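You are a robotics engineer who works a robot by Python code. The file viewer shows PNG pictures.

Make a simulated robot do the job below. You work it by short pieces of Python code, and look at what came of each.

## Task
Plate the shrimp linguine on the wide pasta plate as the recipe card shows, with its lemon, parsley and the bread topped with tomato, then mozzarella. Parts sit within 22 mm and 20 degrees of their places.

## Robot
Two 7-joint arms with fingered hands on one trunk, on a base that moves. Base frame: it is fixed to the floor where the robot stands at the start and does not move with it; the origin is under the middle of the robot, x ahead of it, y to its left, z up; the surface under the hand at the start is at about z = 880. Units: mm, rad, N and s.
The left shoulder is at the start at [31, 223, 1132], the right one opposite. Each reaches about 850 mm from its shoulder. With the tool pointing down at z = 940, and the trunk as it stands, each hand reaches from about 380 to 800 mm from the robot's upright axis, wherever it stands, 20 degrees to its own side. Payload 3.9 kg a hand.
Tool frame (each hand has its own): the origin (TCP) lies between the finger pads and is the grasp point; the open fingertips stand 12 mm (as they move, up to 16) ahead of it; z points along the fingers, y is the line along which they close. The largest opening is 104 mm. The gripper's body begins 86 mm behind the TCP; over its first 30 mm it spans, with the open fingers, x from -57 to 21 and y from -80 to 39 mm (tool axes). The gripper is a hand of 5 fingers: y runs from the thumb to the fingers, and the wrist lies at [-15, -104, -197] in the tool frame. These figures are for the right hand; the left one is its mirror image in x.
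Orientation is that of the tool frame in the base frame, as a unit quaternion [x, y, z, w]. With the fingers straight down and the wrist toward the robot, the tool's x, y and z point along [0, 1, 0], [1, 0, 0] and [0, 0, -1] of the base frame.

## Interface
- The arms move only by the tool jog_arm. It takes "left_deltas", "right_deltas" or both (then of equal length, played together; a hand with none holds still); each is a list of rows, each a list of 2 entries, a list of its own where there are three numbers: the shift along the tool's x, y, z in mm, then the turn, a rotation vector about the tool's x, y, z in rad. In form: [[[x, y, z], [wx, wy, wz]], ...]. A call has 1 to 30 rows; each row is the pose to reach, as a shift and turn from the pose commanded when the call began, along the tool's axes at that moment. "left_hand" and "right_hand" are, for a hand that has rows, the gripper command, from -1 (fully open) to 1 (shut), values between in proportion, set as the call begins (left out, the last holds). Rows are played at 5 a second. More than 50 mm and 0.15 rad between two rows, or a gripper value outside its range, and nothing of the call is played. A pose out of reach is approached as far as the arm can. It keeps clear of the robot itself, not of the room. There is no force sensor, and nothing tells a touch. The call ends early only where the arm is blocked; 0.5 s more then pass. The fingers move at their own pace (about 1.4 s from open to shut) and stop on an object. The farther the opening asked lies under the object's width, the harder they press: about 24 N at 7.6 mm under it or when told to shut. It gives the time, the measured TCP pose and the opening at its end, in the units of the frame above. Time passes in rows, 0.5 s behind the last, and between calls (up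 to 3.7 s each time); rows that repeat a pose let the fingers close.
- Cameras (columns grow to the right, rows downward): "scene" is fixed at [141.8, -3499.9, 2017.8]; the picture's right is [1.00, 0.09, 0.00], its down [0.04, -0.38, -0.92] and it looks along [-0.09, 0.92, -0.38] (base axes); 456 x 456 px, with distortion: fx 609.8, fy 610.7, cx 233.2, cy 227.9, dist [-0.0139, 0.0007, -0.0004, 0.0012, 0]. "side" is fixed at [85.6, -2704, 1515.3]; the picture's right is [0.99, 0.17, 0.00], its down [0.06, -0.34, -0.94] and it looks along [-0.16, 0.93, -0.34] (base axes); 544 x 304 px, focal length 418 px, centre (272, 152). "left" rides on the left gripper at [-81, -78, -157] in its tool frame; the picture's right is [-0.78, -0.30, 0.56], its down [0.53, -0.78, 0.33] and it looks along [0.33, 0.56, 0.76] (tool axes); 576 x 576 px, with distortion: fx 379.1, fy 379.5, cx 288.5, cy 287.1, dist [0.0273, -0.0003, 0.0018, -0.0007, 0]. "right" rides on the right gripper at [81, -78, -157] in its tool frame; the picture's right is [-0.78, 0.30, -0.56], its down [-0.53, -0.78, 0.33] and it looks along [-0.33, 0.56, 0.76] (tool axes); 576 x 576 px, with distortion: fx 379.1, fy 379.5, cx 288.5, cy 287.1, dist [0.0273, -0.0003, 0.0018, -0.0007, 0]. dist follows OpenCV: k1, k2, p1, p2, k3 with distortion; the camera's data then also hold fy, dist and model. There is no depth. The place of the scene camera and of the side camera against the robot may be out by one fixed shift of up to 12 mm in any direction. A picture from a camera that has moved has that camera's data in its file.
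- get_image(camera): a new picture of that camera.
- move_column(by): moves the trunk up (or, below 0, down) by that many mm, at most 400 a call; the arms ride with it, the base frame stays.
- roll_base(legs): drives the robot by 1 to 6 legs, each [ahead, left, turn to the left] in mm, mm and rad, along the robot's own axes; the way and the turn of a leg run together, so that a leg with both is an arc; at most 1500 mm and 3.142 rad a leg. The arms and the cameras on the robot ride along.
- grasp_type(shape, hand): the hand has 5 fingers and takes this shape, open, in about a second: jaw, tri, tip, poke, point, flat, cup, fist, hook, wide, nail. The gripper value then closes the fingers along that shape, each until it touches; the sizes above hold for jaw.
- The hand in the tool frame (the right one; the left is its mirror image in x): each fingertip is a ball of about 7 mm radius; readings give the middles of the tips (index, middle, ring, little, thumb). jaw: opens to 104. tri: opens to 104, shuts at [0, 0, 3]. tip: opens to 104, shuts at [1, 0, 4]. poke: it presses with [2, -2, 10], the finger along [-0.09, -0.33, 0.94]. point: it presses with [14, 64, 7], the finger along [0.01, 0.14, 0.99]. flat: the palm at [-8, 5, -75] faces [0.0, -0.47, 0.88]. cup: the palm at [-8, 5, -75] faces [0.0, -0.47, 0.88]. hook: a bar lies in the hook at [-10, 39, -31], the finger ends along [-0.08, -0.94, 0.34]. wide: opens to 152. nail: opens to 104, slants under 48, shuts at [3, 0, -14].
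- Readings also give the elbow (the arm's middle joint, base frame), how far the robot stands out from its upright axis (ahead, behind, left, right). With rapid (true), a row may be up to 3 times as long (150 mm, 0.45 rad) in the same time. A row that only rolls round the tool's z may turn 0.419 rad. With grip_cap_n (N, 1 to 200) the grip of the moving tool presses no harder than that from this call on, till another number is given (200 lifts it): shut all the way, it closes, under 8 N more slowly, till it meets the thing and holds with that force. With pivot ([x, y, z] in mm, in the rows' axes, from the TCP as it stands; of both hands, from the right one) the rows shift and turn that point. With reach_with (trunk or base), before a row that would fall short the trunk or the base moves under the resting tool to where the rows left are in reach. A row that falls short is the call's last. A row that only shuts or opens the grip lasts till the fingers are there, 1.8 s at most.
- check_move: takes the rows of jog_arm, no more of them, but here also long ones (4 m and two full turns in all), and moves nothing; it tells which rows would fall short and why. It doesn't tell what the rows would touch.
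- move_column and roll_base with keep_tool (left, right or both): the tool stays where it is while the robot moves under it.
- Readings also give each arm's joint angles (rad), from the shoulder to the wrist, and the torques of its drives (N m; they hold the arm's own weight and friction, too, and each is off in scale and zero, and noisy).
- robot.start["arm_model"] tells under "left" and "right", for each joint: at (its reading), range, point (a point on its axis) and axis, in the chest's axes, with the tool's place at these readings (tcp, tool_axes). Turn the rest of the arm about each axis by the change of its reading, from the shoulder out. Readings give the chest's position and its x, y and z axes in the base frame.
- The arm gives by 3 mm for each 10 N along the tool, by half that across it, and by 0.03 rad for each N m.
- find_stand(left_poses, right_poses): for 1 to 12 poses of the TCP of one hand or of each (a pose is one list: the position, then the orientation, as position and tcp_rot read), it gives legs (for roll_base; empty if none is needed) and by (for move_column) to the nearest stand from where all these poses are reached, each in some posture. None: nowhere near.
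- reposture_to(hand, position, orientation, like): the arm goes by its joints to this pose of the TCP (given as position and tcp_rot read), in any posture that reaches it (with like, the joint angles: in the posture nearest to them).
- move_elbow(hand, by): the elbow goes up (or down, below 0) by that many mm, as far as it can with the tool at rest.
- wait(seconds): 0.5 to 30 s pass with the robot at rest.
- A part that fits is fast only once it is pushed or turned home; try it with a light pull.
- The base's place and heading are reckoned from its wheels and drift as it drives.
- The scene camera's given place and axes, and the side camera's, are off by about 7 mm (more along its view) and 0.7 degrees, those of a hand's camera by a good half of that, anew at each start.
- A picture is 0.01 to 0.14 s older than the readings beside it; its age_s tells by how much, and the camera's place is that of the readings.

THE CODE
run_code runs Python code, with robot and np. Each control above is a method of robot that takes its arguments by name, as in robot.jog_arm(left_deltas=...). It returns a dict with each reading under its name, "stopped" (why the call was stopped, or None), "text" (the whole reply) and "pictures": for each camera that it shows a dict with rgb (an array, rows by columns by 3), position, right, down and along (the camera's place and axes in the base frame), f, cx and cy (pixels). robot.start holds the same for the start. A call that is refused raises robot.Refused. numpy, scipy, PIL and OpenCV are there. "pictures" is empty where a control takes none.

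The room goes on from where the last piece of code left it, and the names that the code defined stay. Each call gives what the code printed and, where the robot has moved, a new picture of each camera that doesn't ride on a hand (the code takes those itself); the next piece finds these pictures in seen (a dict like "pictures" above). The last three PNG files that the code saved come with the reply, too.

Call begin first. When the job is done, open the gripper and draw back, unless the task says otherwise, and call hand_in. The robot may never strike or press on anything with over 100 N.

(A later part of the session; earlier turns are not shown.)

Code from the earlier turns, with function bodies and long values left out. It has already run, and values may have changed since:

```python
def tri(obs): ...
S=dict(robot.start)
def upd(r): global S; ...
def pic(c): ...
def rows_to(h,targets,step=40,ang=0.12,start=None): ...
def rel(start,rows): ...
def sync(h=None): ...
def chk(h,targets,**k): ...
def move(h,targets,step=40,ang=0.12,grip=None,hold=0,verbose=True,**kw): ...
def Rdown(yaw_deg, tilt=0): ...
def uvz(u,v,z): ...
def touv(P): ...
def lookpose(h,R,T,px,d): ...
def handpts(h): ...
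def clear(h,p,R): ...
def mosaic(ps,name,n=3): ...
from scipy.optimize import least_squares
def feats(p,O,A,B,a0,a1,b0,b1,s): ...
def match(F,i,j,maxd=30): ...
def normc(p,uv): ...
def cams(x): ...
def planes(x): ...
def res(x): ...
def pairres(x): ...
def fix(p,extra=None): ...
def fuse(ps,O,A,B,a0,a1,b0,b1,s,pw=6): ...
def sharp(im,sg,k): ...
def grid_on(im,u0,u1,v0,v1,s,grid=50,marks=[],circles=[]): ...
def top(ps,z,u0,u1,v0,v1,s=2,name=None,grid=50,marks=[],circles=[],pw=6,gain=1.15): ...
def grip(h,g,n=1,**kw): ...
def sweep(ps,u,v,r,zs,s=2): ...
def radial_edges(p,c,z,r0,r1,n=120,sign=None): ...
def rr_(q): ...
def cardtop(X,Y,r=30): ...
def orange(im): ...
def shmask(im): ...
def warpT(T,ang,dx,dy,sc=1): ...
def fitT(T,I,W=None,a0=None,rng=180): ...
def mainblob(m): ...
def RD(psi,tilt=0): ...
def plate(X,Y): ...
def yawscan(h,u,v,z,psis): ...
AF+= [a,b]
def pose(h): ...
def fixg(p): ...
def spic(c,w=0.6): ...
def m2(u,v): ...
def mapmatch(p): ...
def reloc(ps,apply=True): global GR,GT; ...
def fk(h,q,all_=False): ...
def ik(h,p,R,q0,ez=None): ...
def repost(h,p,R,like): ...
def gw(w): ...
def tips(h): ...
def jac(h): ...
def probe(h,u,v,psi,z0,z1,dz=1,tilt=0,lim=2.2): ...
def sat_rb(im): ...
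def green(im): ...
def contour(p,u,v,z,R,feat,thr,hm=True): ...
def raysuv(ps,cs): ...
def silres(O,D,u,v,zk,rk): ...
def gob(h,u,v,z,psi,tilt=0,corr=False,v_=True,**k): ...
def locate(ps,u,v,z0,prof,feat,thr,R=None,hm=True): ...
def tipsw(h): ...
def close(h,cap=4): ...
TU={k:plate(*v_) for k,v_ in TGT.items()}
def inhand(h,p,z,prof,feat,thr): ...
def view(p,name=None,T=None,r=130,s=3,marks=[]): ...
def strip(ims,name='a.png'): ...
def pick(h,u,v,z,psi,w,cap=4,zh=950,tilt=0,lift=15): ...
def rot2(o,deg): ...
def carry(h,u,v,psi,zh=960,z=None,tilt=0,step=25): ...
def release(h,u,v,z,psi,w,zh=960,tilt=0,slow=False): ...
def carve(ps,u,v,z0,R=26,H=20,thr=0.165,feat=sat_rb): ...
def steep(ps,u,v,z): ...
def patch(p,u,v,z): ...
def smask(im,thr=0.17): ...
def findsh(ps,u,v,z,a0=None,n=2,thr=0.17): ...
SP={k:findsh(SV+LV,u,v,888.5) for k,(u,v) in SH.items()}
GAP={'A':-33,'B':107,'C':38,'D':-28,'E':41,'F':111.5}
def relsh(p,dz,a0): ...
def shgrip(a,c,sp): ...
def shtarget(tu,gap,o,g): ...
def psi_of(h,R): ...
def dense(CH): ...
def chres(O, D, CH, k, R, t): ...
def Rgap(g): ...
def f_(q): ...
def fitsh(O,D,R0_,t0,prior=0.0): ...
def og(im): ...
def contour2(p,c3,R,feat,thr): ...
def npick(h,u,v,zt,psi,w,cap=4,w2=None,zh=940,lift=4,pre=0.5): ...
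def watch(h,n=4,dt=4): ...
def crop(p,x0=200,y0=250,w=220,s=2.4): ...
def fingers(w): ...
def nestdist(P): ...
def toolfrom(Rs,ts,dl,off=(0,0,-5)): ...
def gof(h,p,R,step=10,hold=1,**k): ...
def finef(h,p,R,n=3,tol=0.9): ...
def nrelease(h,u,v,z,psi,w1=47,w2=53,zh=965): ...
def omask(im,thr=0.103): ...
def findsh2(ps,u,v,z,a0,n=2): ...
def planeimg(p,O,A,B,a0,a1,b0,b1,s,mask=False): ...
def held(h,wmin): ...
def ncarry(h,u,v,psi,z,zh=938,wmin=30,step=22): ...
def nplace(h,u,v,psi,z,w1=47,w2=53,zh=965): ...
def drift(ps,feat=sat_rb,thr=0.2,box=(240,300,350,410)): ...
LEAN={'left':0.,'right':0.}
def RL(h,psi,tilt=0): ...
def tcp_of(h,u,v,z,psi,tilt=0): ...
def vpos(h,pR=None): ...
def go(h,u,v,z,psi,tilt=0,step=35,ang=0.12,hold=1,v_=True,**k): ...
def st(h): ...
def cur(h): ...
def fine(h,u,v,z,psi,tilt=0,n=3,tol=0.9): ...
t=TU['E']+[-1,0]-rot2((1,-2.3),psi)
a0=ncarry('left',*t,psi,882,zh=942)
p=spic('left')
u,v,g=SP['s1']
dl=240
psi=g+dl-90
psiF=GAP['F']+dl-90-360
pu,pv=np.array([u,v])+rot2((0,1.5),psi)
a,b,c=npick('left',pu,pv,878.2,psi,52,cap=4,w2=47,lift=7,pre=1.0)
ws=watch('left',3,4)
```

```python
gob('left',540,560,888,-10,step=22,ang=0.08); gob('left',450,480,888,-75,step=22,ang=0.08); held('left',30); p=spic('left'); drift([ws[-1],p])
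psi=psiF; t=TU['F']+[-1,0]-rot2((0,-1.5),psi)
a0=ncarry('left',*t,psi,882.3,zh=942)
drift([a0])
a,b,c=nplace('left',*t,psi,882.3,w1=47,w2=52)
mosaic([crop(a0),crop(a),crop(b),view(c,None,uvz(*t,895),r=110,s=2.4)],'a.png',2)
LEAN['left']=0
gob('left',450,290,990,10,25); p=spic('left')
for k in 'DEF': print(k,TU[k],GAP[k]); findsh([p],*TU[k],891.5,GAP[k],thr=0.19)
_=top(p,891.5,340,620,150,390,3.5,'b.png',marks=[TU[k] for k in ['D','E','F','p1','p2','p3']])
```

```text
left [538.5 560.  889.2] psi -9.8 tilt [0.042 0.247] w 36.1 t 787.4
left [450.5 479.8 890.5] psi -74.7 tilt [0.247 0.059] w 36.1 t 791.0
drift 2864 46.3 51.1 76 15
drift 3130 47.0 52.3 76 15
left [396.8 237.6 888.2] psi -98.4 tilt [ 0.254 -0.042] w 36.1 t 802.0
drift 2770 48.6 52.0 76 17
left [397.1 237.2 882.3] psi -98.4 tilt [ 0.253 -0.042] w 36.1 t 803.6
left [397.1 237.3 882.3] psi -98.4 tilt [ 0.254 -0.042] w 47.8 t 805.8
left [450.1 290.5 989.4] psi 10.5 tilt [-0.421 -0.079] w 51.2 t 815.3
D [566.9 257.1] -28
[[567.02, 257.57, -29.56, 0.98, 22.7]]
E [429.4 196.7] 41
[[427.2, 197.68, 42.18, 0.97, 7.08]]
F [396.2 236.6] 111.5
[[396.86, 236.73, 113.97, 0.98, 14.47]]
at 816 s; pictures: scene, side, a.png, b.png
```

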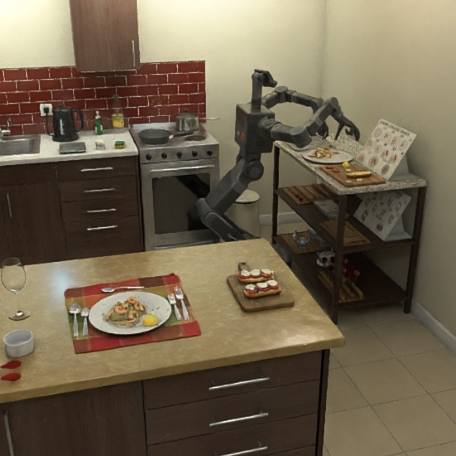

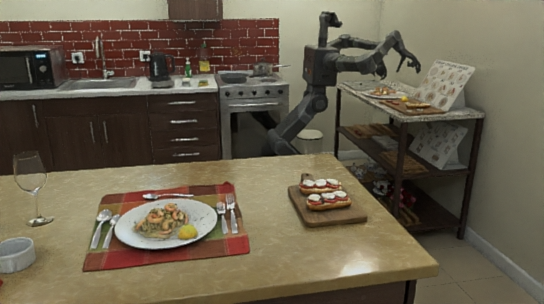

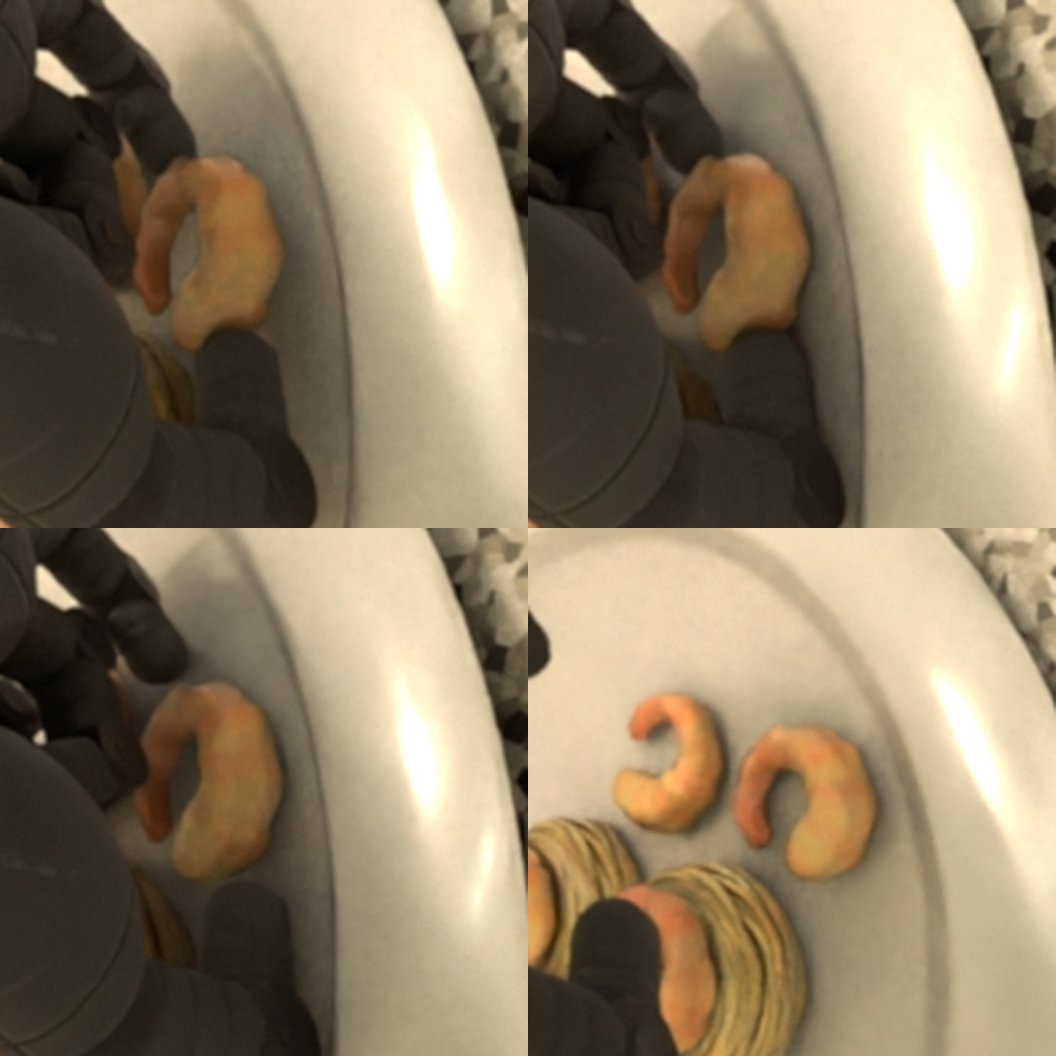

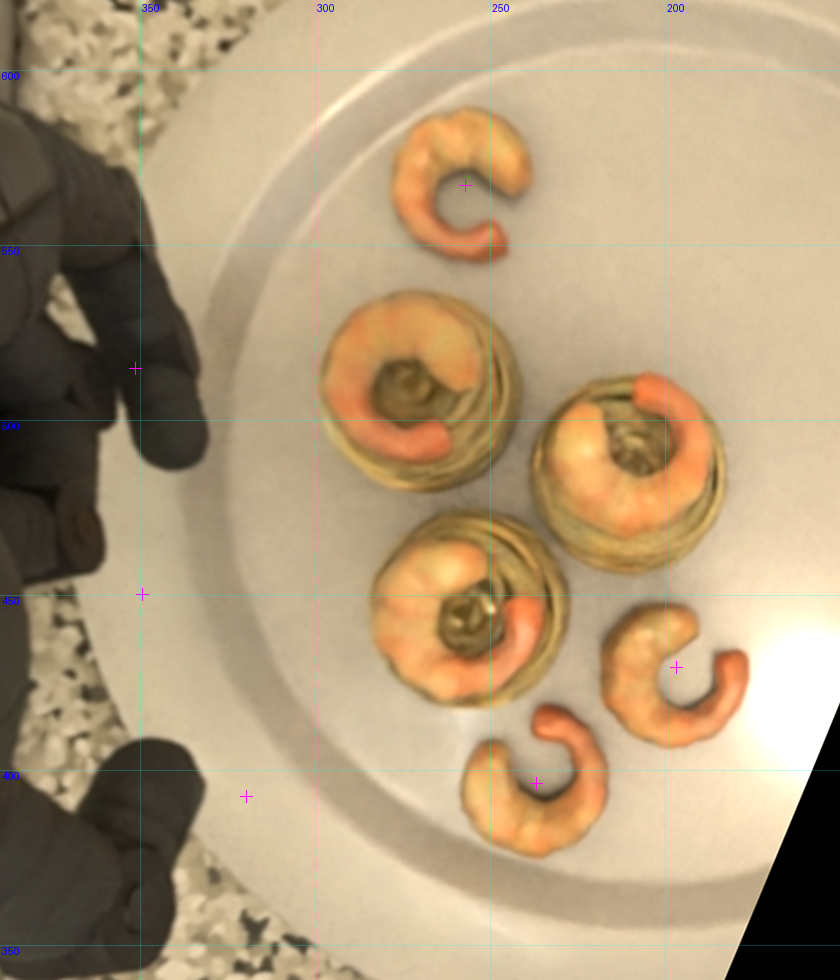

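```python
gob('left',450,560,1020,10)
upd(robot.grasp_type(shape='nail',hand='right'))
grip('right',gw(56),2)
BV=[]
for pp in [(450,-100,1000,-10,20),(400,-90,960,0,-5),(450,20,960,-60,0),(470,-120,970,20,0),(470,-200,1000,-20,25),(430,-290,1000,-20,25)]:
    gob('right',*pp); BV.append(spic('right'))
mosaic(BV,'a.png')
reloc(BV,False)
def yel(im):
    f=im.astype(np.float32); return (f[...,1]-f[...,2])/(f.sum(2)+30)
RV=[p for p in AF if p['cam']=='right']
for nm,ps_ in (('old',RV),('new',BV)):
    O,D=raysuv(ps_,[contour(p,497,-48,906,36,yel,0.2) for p in ps_])
    zk3=[894.5,899,904,909,914,919,923]
    s_=least_squares(lambda q:np.r_[silres(O,D,q[0],q[1],zk3,q[2:]),0.2*np.diff(q[2:],2)],np.r_[497,-48,25,25,24,22,18,13,5],loss='cauchy',f_scale=0.7); print(nm,s_.x.round(1),np.median(abs(s_.fun)),len(O))
```

```text
left [ 451.6  559.8 1016.7] psi 10.1 tilt [-0.001 -0.006] w 51.2 t 820.9
right [ 452.   -98.2 1000.8] psi -10.2 tilt [-0.338  0.063] w 55.9 t 827.0
right [399.6 -87.8 962. ] psi 0.3 tilt [0.085 0.003] w 55.9 t 829.1
right [450.2  23.4 960.8] psi -59.7 tilt [-0.004  0.004] w 55.9 t 832.2
right [ 472.5 -118.9  972.8] psi 20.0 tilt [-0.003  0.   ] w 55.9 t 835.7
right [ 470.3 -199.7 1001.4] psi -19.8 tilt [-0.4    0.143] w 55.9 t 838.1
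right [ 430.1 -289.8 1000.4] psi -19.8 tilt [-0.398  0.144] w 55.9 t 840.3
right 654 mean shift uv [ 0.34 -0.96  0.  ]
right 312 mean shift uv [0.07 0.53 0.  ]
right 364 mean shift uv [ 2.02 -0.09  0.  ]
right 168 mean shift uv [0.32 0.86 0.  ]
right 586 mean shift uv [0.75 0.41 0.  ]
right 461 mean shift uv [ 0.44 -1.14  0.  ]
rot deg 0.00999446670573775 t [0.64341834 0.1037622  0.        ] rms 1.1443584781223914
old [495.6 -49.9  24.6  25.7  25.1  23.3  19.6  15.1  10.3] 0.22349853286712573 254
new [494.9 -49.8  24.5  25.6  24.8  23.2  20.2  15.9  11.4] 0.41916407926846944 318
at 841 s; pictures: scene, side, a.png
```

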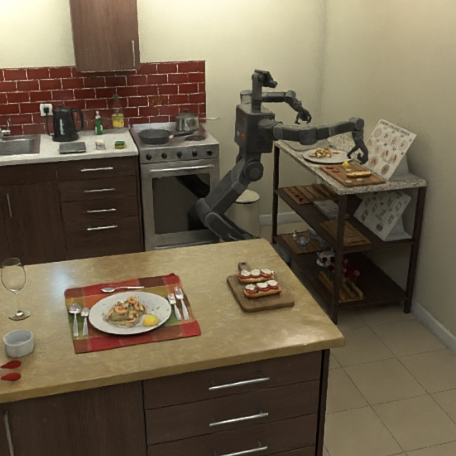

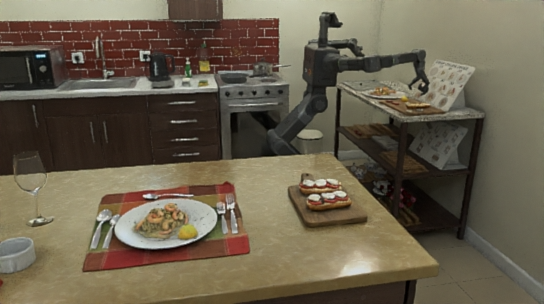

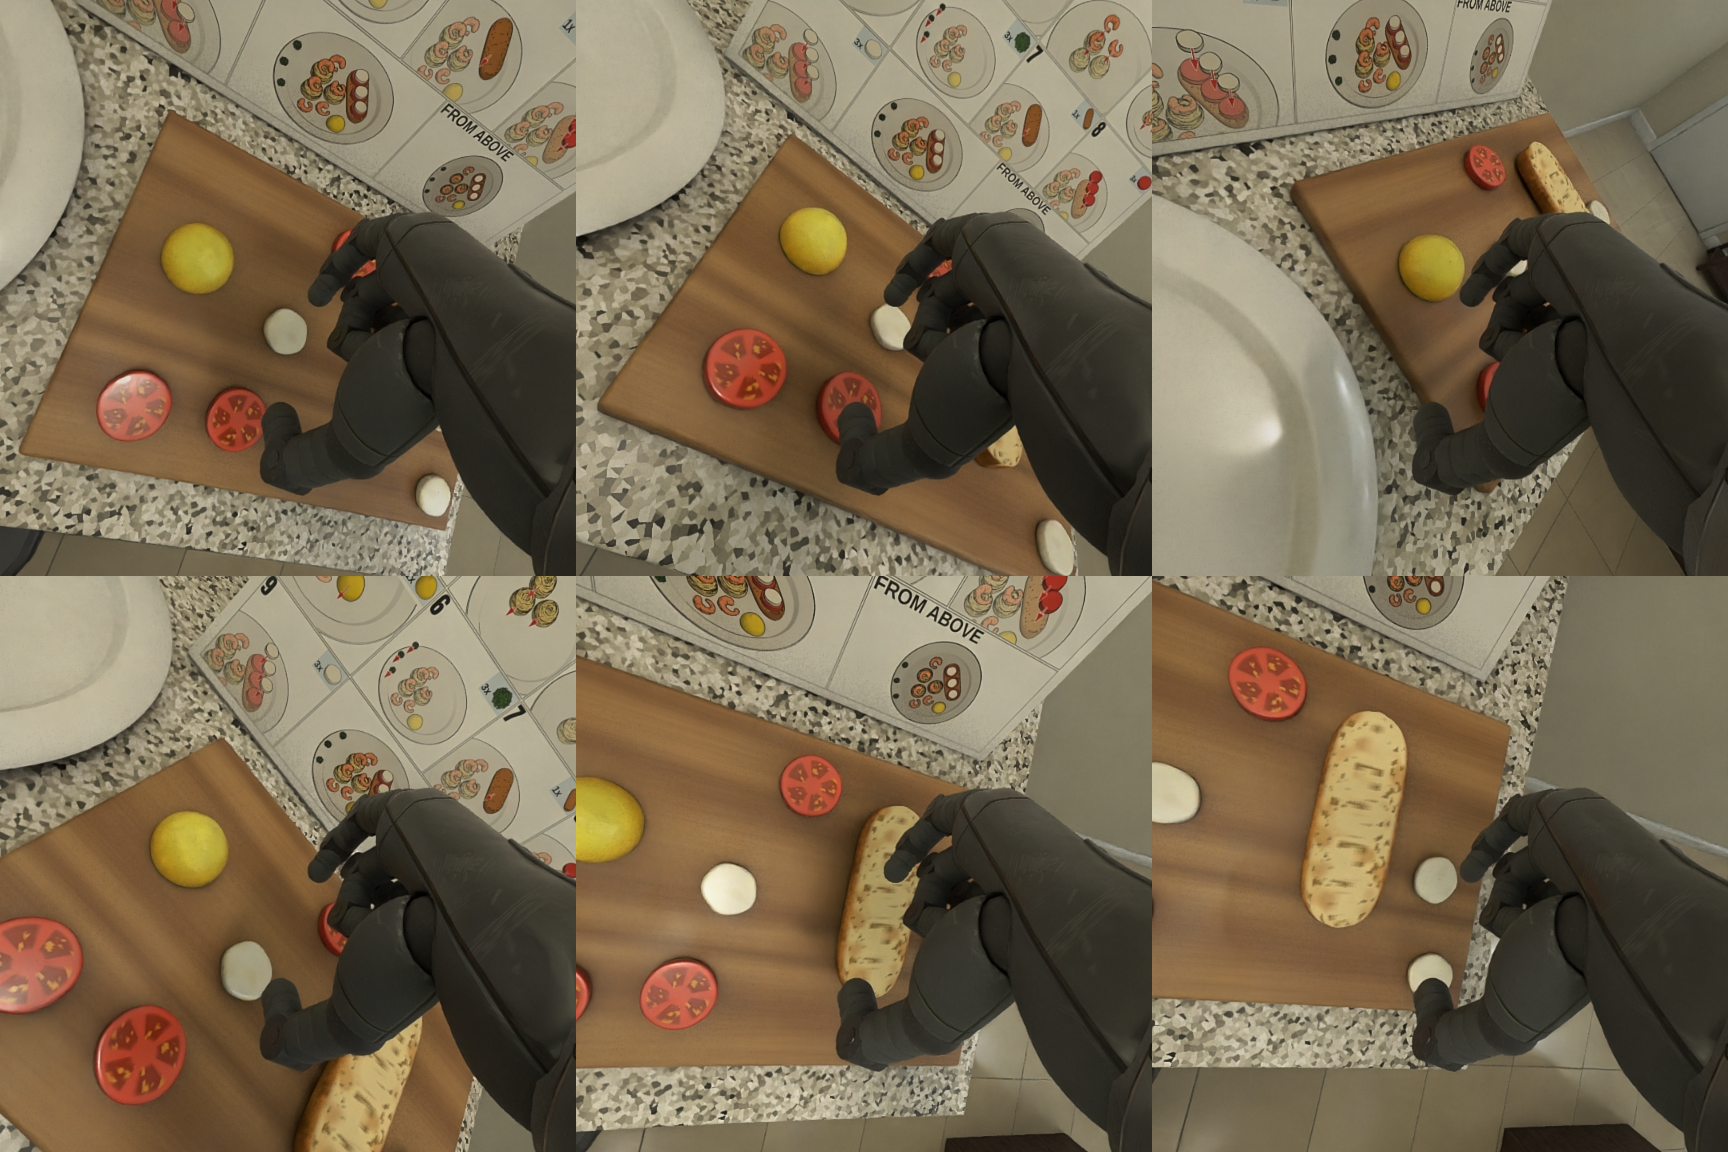

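```python
LEM=np.array([495.2,-49.8]); LPROF=(zk3,s_.x[2:].copy())
gob('right',500,-100,980,-50,grip=gw(46))
gob('right',555,-70,930,-85)
probe('right',555,-70,-85,899,884,lim=4)
go('right',555,-70,960,-85,step=10)
```

```text
right [500.6 -97.3 980.9] psi -49.9 tilt [0. 0.] w 45.5 t 842.8
right [555.8 -68.9 931.4] psi -84.7 tilt [-0.006 -0.003] w 45.5 t 845.3
right [556.4 -68.4 900.8] psi -84.7 tilt [-0.006 -0.003] w 45.5 t 846.7
898.0 meas [556.1 -68.6 898.6] e 0.6 Fz -0.0 tipz [912.2 945.2 913.4]
897.0 meas [555.2 -68.3 898.7] e 1.7 Fz 1.8 tipz [912.3 945.3 913.5]
896.0 meas [554.8 -68.1 896.8] e 0.8 Fz 0.7 tipz [910.4 943.4 911.6]
895.0 meas [556.1 -67.4 896.2] e 1.2 Fz 1.5 tipz [909.8 942.8 911. ]
894.0 meas [554.7 -68.3 895. ] e 1.0 Fz 0.6 tipz [908.6 941.6 909.8]
893.0 meas [555.8 -67.7 894.8] e 1.8 Fz 0.9 tipz [908.4 941.4 909.6]
892.0 meas [556.4 -68.3 893.3] e 1.3 Fz 1.3 tipz [906.9 939.9 908.1]
891.0 meas [555.2 -67.7 891.1] e 0.1 Fz 1.7 tipz [904.7 937.7 905.9]
890.0 meas [555.3 -68.9 891.3] e 1.3 Fz 1.3 tipz [904.9 937.9 906.1]
889.0 meas [556.2 -68.8 890.8] e 1.8 Fz 1.4 tipz [904.4 937.4 905.6]
888.0 meas [555.4 -68.2 890.1] e 2.1 Fz 1.7 tipz [903.7 936.7 904.9]
887.0 meas [555.3 -68.  890. ] e 3.0 Fz 3.2 tipz [903.5 936.7 905.8]
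886.0 meas [555.2 -67.8 890.1] e 4.1 Fz 5.3 tipz [903.6 936.7 905.9]
885.0 meas [555.3 -68.2 890.3] e 5.3 Fz 6.8 tipz [903.8 936.9 906.1]
right [556.2 -69.  961.7] psi -84.7 tilt [-0.006 -0.001] w 46.9 t 859.0
at 859 s; pictures: scene, side
```

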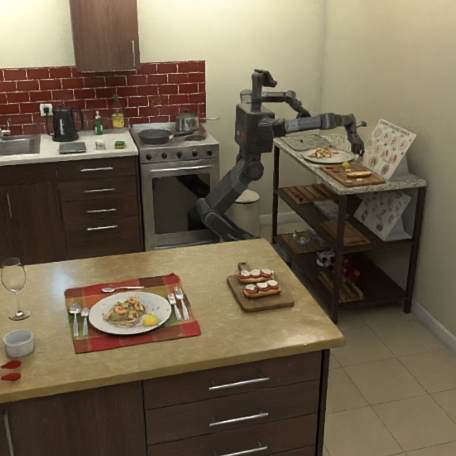

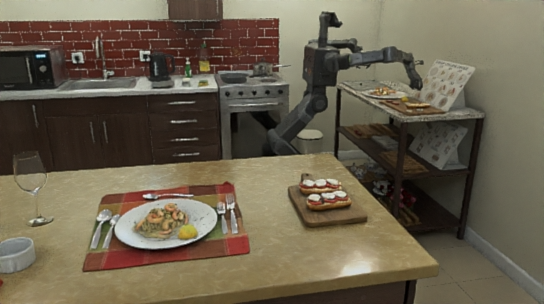

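```python
h='right'; u,v=LEM; psi=-35
pu,pv=LEM-rot2((-0.5,1.0),psi)
gob(h,pu,pv,960,psi,grip=gw(60),grip_cap_n=5,hold=3)
print(S['right_fingertips'])
gob(h,pu,pv,925,psi,step=8); fine(h,pu,pv,925,psi)
gob(h,pu,pv,901,psi,step=3,hold=2); fine(h,pu,pv,901,psi,n=1); a=spic(h,0)
gob(h,pu,pv,896,psi,step=1.2,hold=2,grip=gw(54)); a2=spic(h,0); print(S['right_fingertips'])
gob(h,pu,pv,891,psi,step=1.2,hold=2,grip=gw(49)); a3=spic(h,0)
mosaic([crop(x_) for x_ in [a,a2,a3]],'a.png')
```

```text
right [495.7 -50.4 961.4] psi -34.9 tilt [-0.    -0.006] w 59.4 t 861.3
[[-0.2, 38.4, -5.3], [-8.7, -4.1, -46.6], [-25.4, -7.2, -55.9], [-35.6, -8.4, -62.7], [-0.2, -38.1, -5.9]]
right [496.1 -49.8 928. ] psi -34.9 tilt [-0.001 -0.004] w 59.4 t 862.7
right [495.6 -50.1 901.8] psi -34.9 tilt [-0.001 -0.004] w 59.4 t 866.4
right [495.3 -51.3 897. ] psi -34.7 tilt [-0.001 -0.004] w 54.5 t 869.1
[[0.8, 33.4, -9.2], [-8.7, -4.1, -46.6], [-25.4, -7.2, -55.9], [-35.6, -8.4, -62.7], [0.0, -35.0, -10.4]]
right [495.4 -50.6 892.7] psi -34.9 tilt [ 0.003 -0.003] w 51.4 t 871.1
at 871 s; pictures: scene, side, a.png
```

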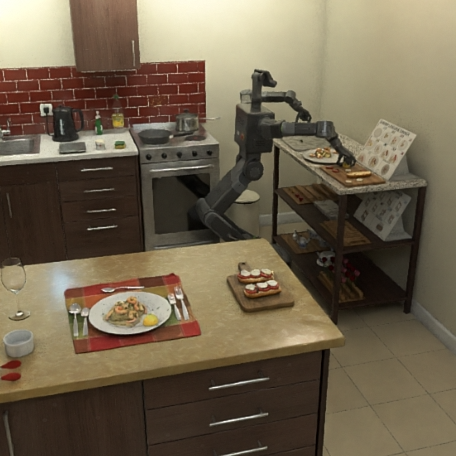

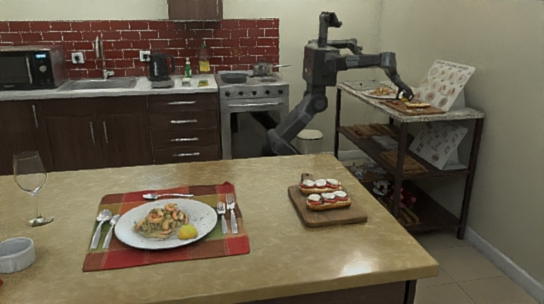

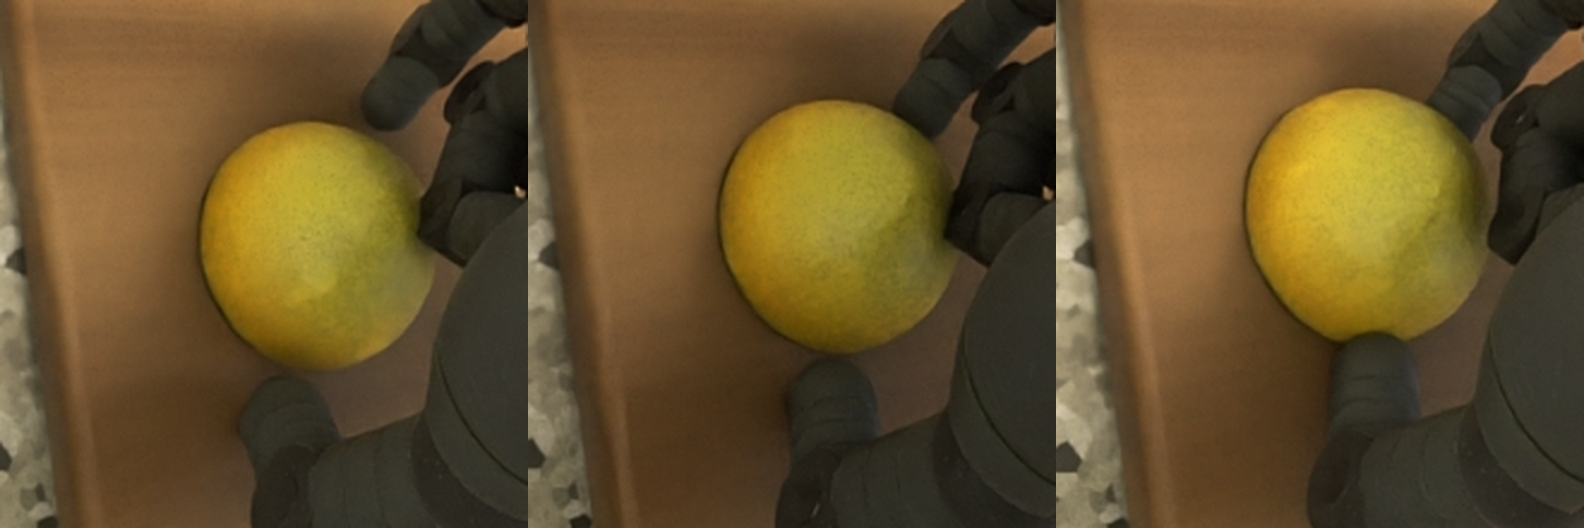

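```python
gob(h,pu,pv,890,psi,step=1.2,hold=2)
close(h,4); st(h); b=spic(h,0)
gob(h,pu,pv,897,psi,step=2); c=spic(h)
ws=watch(h,4,4); drift([b,c]+ws,yel,0.2,(220,270,370,410))
mosaic([crop(x_) for x_ in [b,c]+ws],'a.png')
```

```text
right [494.5 -52.  892.1] psi -34.9 tilt [ 0.003 -0.003] w 46.3 t 872.3
w 42.8 873.0
w 42.9 873.3
[[1.6, 29.6, -13.2], [-8.6, -3.4, -54.5], [-24.7, -5.8, -61.7], [-36.0, -6.4, -66.8], [1.1, -29.2, -15.3]]
right [494.8 -51.1 890. ] psi -34.7 tilt [ 0.001 -0.004] w 42.9 t 873.3
right [496.6 -51.5 897.5] psi -34.7 tilt [ 0.001 -0.004] w 42.5 t 874.5
879.1 42.2 [1.6, 29.6, -13.2] [-0.6, -29.0, -13.6]
883.1 42.1 [0.0, 29.3, -13.1] [1.1, -28.7, -14.6]
887.1 42.1 [0.0, 29.3, -13.1] [1.1, -28.7, -14.6]
891.1 42.1 [0.0, 29.3, -13.1] [1.1, -28.7, -14.6]
drift 7422 76.9 63.1 123 13
drift 7539 76.7 63.7 122 14
drift 7662 75.5 66.7 124 16
drift 7623 75.5 65.5 124 15
drift 7444 75.1 65.4 121 15
drift 7559 75.3 65.6 123 15
at 891 s; pictures: scene, side, a.png
```

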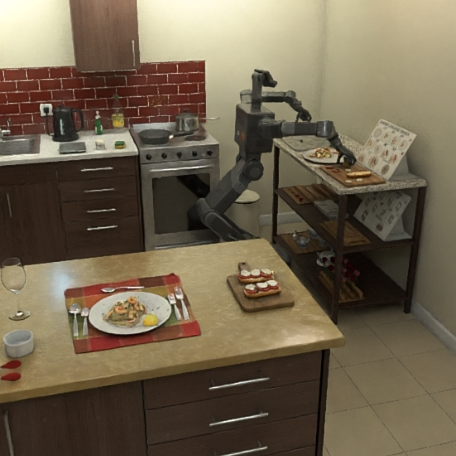

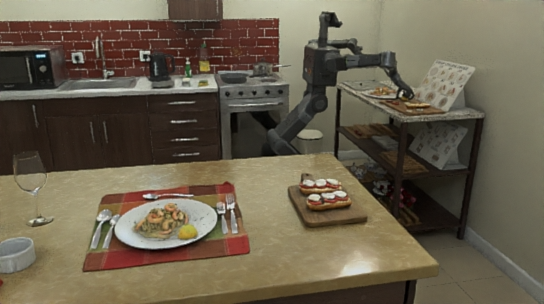

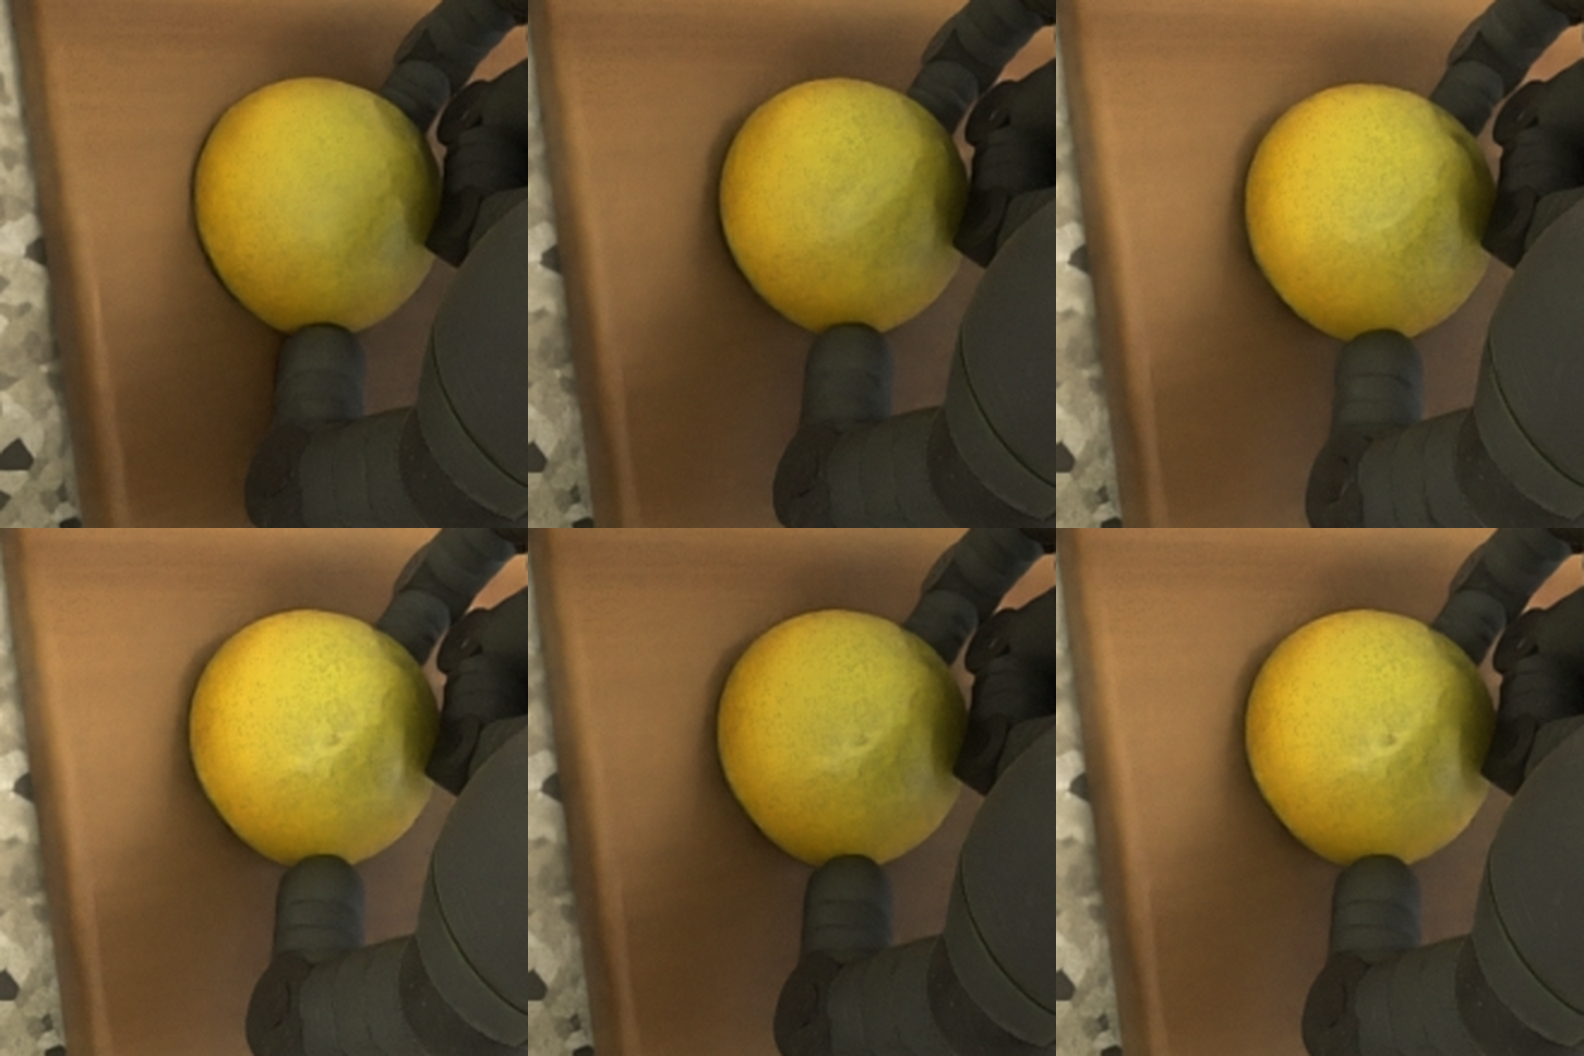

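```python
t=TU['lem']+[0.5,0.5]-rot2((0,1.0),psi)
a0=ncarry(h,*t,psi,881.5,zh=910,wmin=38,step=16)
gob(h,*t,881.3,psi,step=1.3,hold=2); a=spic(h,0.5)
gob(h,*t,884,psi,step=1.0,hold=2,grip=gw(51)); b=spic(h,0)
gob(h,*t,891,psi,step=1.5,hold=2,grip=gw(58)); b2=spic(h,0)
gob(h,*t,915,psi,step=4,hold=0);gob(h,*t,965,psi,step=12); c=spic(h)
mosaic([crop(x_) for x_ in [a0,a,b,b2]]+[view(c,None,uvz(*t,895),r=110,s=2.4)],'a.png')
print(locate([c],*TU['lem'],885,LPROF,yel,0.2,hm=False)-TU['lem'])
```

```text
right [420.2 139.8 887.5] psi -34.7 tilt [-0.001 -0.004] w 42.1 t 896.5
right [420.4 141.  881.6] psi -34.7 tilt [ 0.001 -0.004] w 42.1 t 897.9
right [421.6 139.7 883.7] psi -34.7 tilt [-0.001 -0.004] w 51.3 t 900.6
right [420.6 140.9 891.5] psi -34.7 tilt [-0.001 -0.004] w 57.9 t 902.1
right [419.8 140.9 914.9] psi -34.7 tilt [ 0.001 -0.004] w 57.9 t 903.7
right [420.4 141.1 964.1] psi -34.9 tilt [-0.001 -0.004] w 57.9 t 905.0
located [425.4 153.8] n 68 med 0.66
[ 4.70981239 12.76436057]
at 906 s; pictures: scene, side, a.png
```

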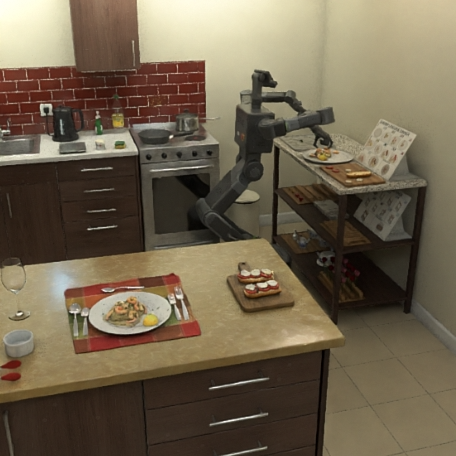

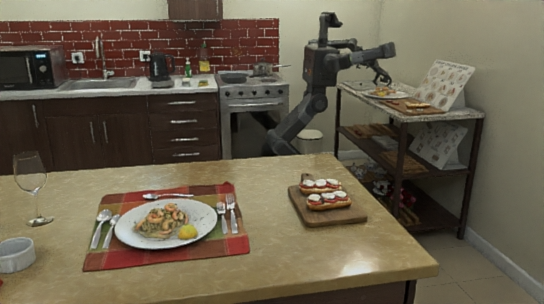

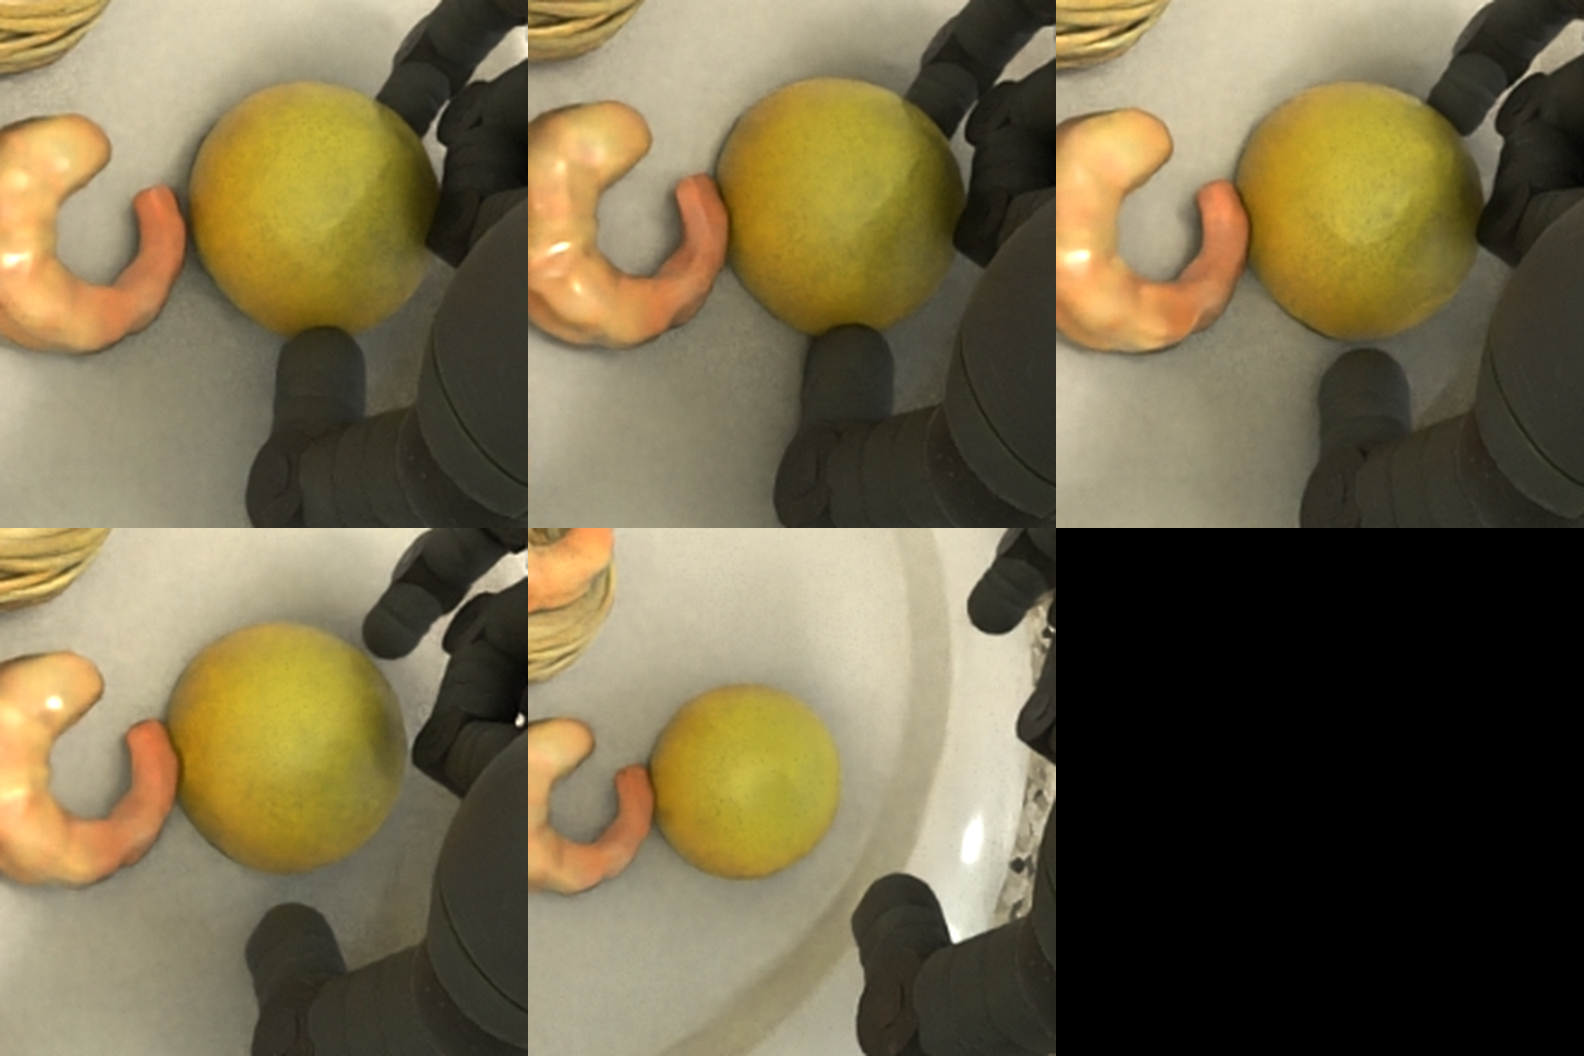

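```python
gob(h,450,130,990,-5,25); p=spic(h)
gob(h,400,120,990,20,10); p2=spic(h)
print(locate([p,p2,c],425,153,885,LPROF,yel,0.2)-TU['lem'])
for k in 'EF': print(k,TU[k],GAP[k]); findsh([p,p2],*TU[k],891.5,GAP[k],thr=0.17)
strip([top(q,891.5,340,540,90,290,4,marks=[TU[k] for k in ['D','E','F','lem']],circles=[(*TU['lem'],25.5)]) for q in (p,p2)])
reloc([p,p2],False)
```

```text
right [451.2 131.  988.9] psi -4.8 tilt [-0.425  0.04 ] w 57.9 t 907.4
right [399.8 119.8 991.4] psi 20.2 tilt [-0.167 -0.061] w 57.9 t 909.5
located [428.4 150.9] n 189 med 1.77
[7.67066768 9.86858404]
E [429.4 196.7] 41
[[426.18, 197.09, 43.44, 0.82, 5.46], [429.22, 198.59, 42.05, 0.77, 21.8]]
F [396.2 236.6] 111.5
[[395.42, 236.05, 114.48, 0.96, 11.91], [398.33, 237.88, 111.65, 0.97, 18.73]]
right 204 mean shift uv [2.46 0.74 0.  ]
right 588 mean shift uv [-0.93 -1.15  0.  ]
rot deg 0.004060211196368665 t [0.82041334 0.09291618 0.        ] rms 2.0743038053047513
at 910 s; pictures: scene, side, a.png
```

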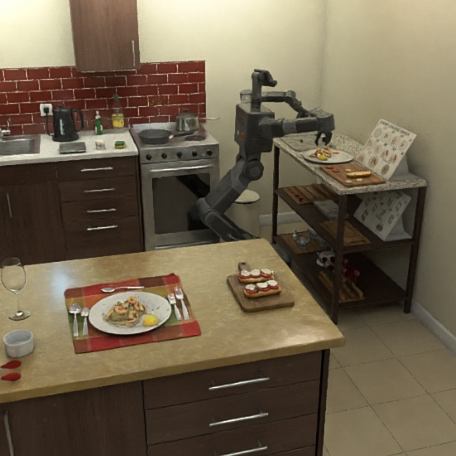

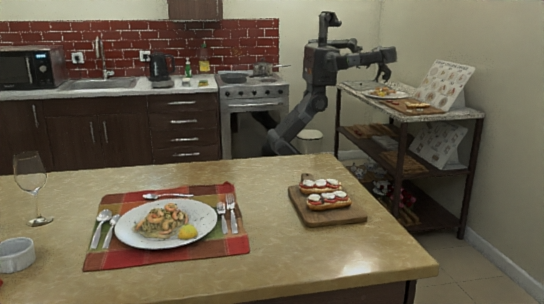

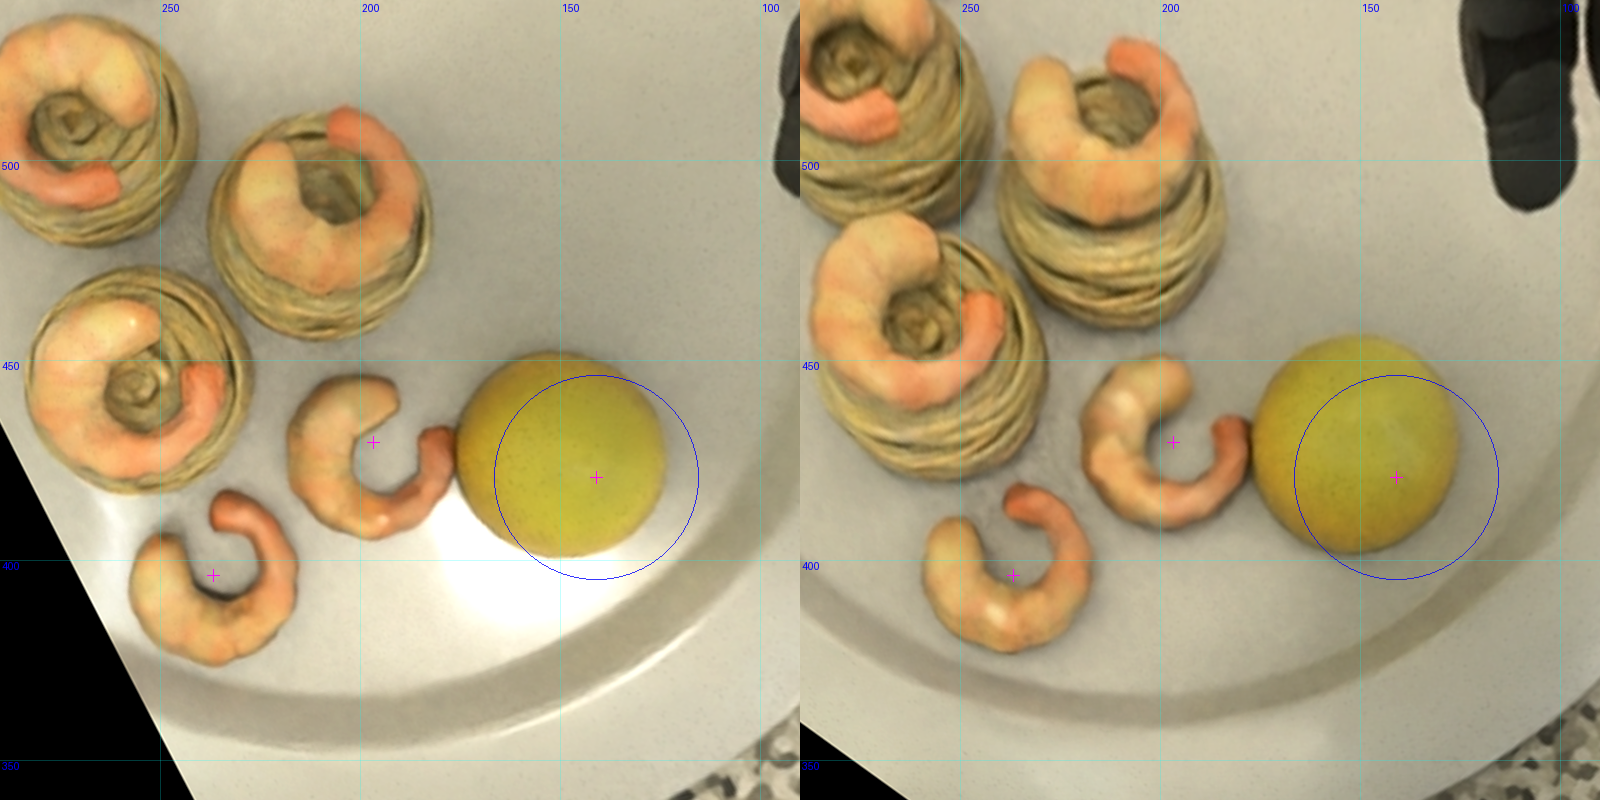

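```python
upd(robot.grasp_type(shape='tri',hand=h))
psi=-28; u,v=428,150.5
gob(h,u,v,965,psi,grip=gw(63),hold=3)
gob(h,u,v,925,psi,step=8); fine(h,u,v,925,psi,n=2)
gob(h,u,v,901,psi,step=3,hold=2); fine(h,u,v,901,psi,n=1); a=spic(h,0)
close(h,3); b=spic(h,0)
t=TU['lem']+[1,1]
gob(h,*t,902,psi,step=2.5,hold=1); gob(h,*t,900.5,psi,step=2,hold=1); c=spic(h,0)
grip(h,gw(60),3); d=spic(h,0)
gob(h,*t,925,psi,step=4,hold=0);gob(h,*t,965,psi,step=12)
gob(h,450,130,990,-5,25); p=spic(h)
print(locate([p,d],*t,885,LPROF,yel,0.2,hm=False)-TU['lem'])
mosaic([crop(x_) for x_ in [a,b,c,d]]+[top(p,888,355,487,90,222,4,marks=[TU[k] for k in ['E','lem']],circles=[(*TU['lem'],25.5)])],'a.png')
```

```text
right [428.4 149.7 964.6] psi -27.7 tilt [ 0.002 -0.006] w 64.5 t 913.4
right [428.2 149.6 925.6] psi -27.7 tilt [ 0.002 -0.006] w 64.5 t 914.8
right [428.4 150.4 901.8] psi -27.6 tilt [ 0.002 -0.006] w 64.5 t 917.3
w 44.7 919.3
w 44.2 919.6
[[8.5, 29.4, 3.5], [-9.3, 28.0, 3.8], [-25.6, -6.9, -60.7], [-37.1, -7.6, -65.8], [0.8, -31.4, 2.9]]
right [421.3 142.  902.1] psi -27.7 tilt [ 0.003 -0.001] w 44.0 t 920.9
right [422.  141.5 900.8] psi -27.7 tilt [ 0.003 -0.001] w 44.0 t 921.5
right [422.6 142.3 923.3] psi -27.7 tilt [-0.001 -0.003] w 60.4 t 924.9
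right [421.8 142.8 963.5] psi -27.7 tilt [0. 0.] w 60.4 t 926.1
right [449.7 130.9 989.6] psi -5.0 tilt [-0.426  0.033] w 60.4 t 927.7
located [422.  139.3] n 126 med 1.61
[ 1.27582955 -1.68356989]
at 928 s; pictures: scene, side, a.png
```

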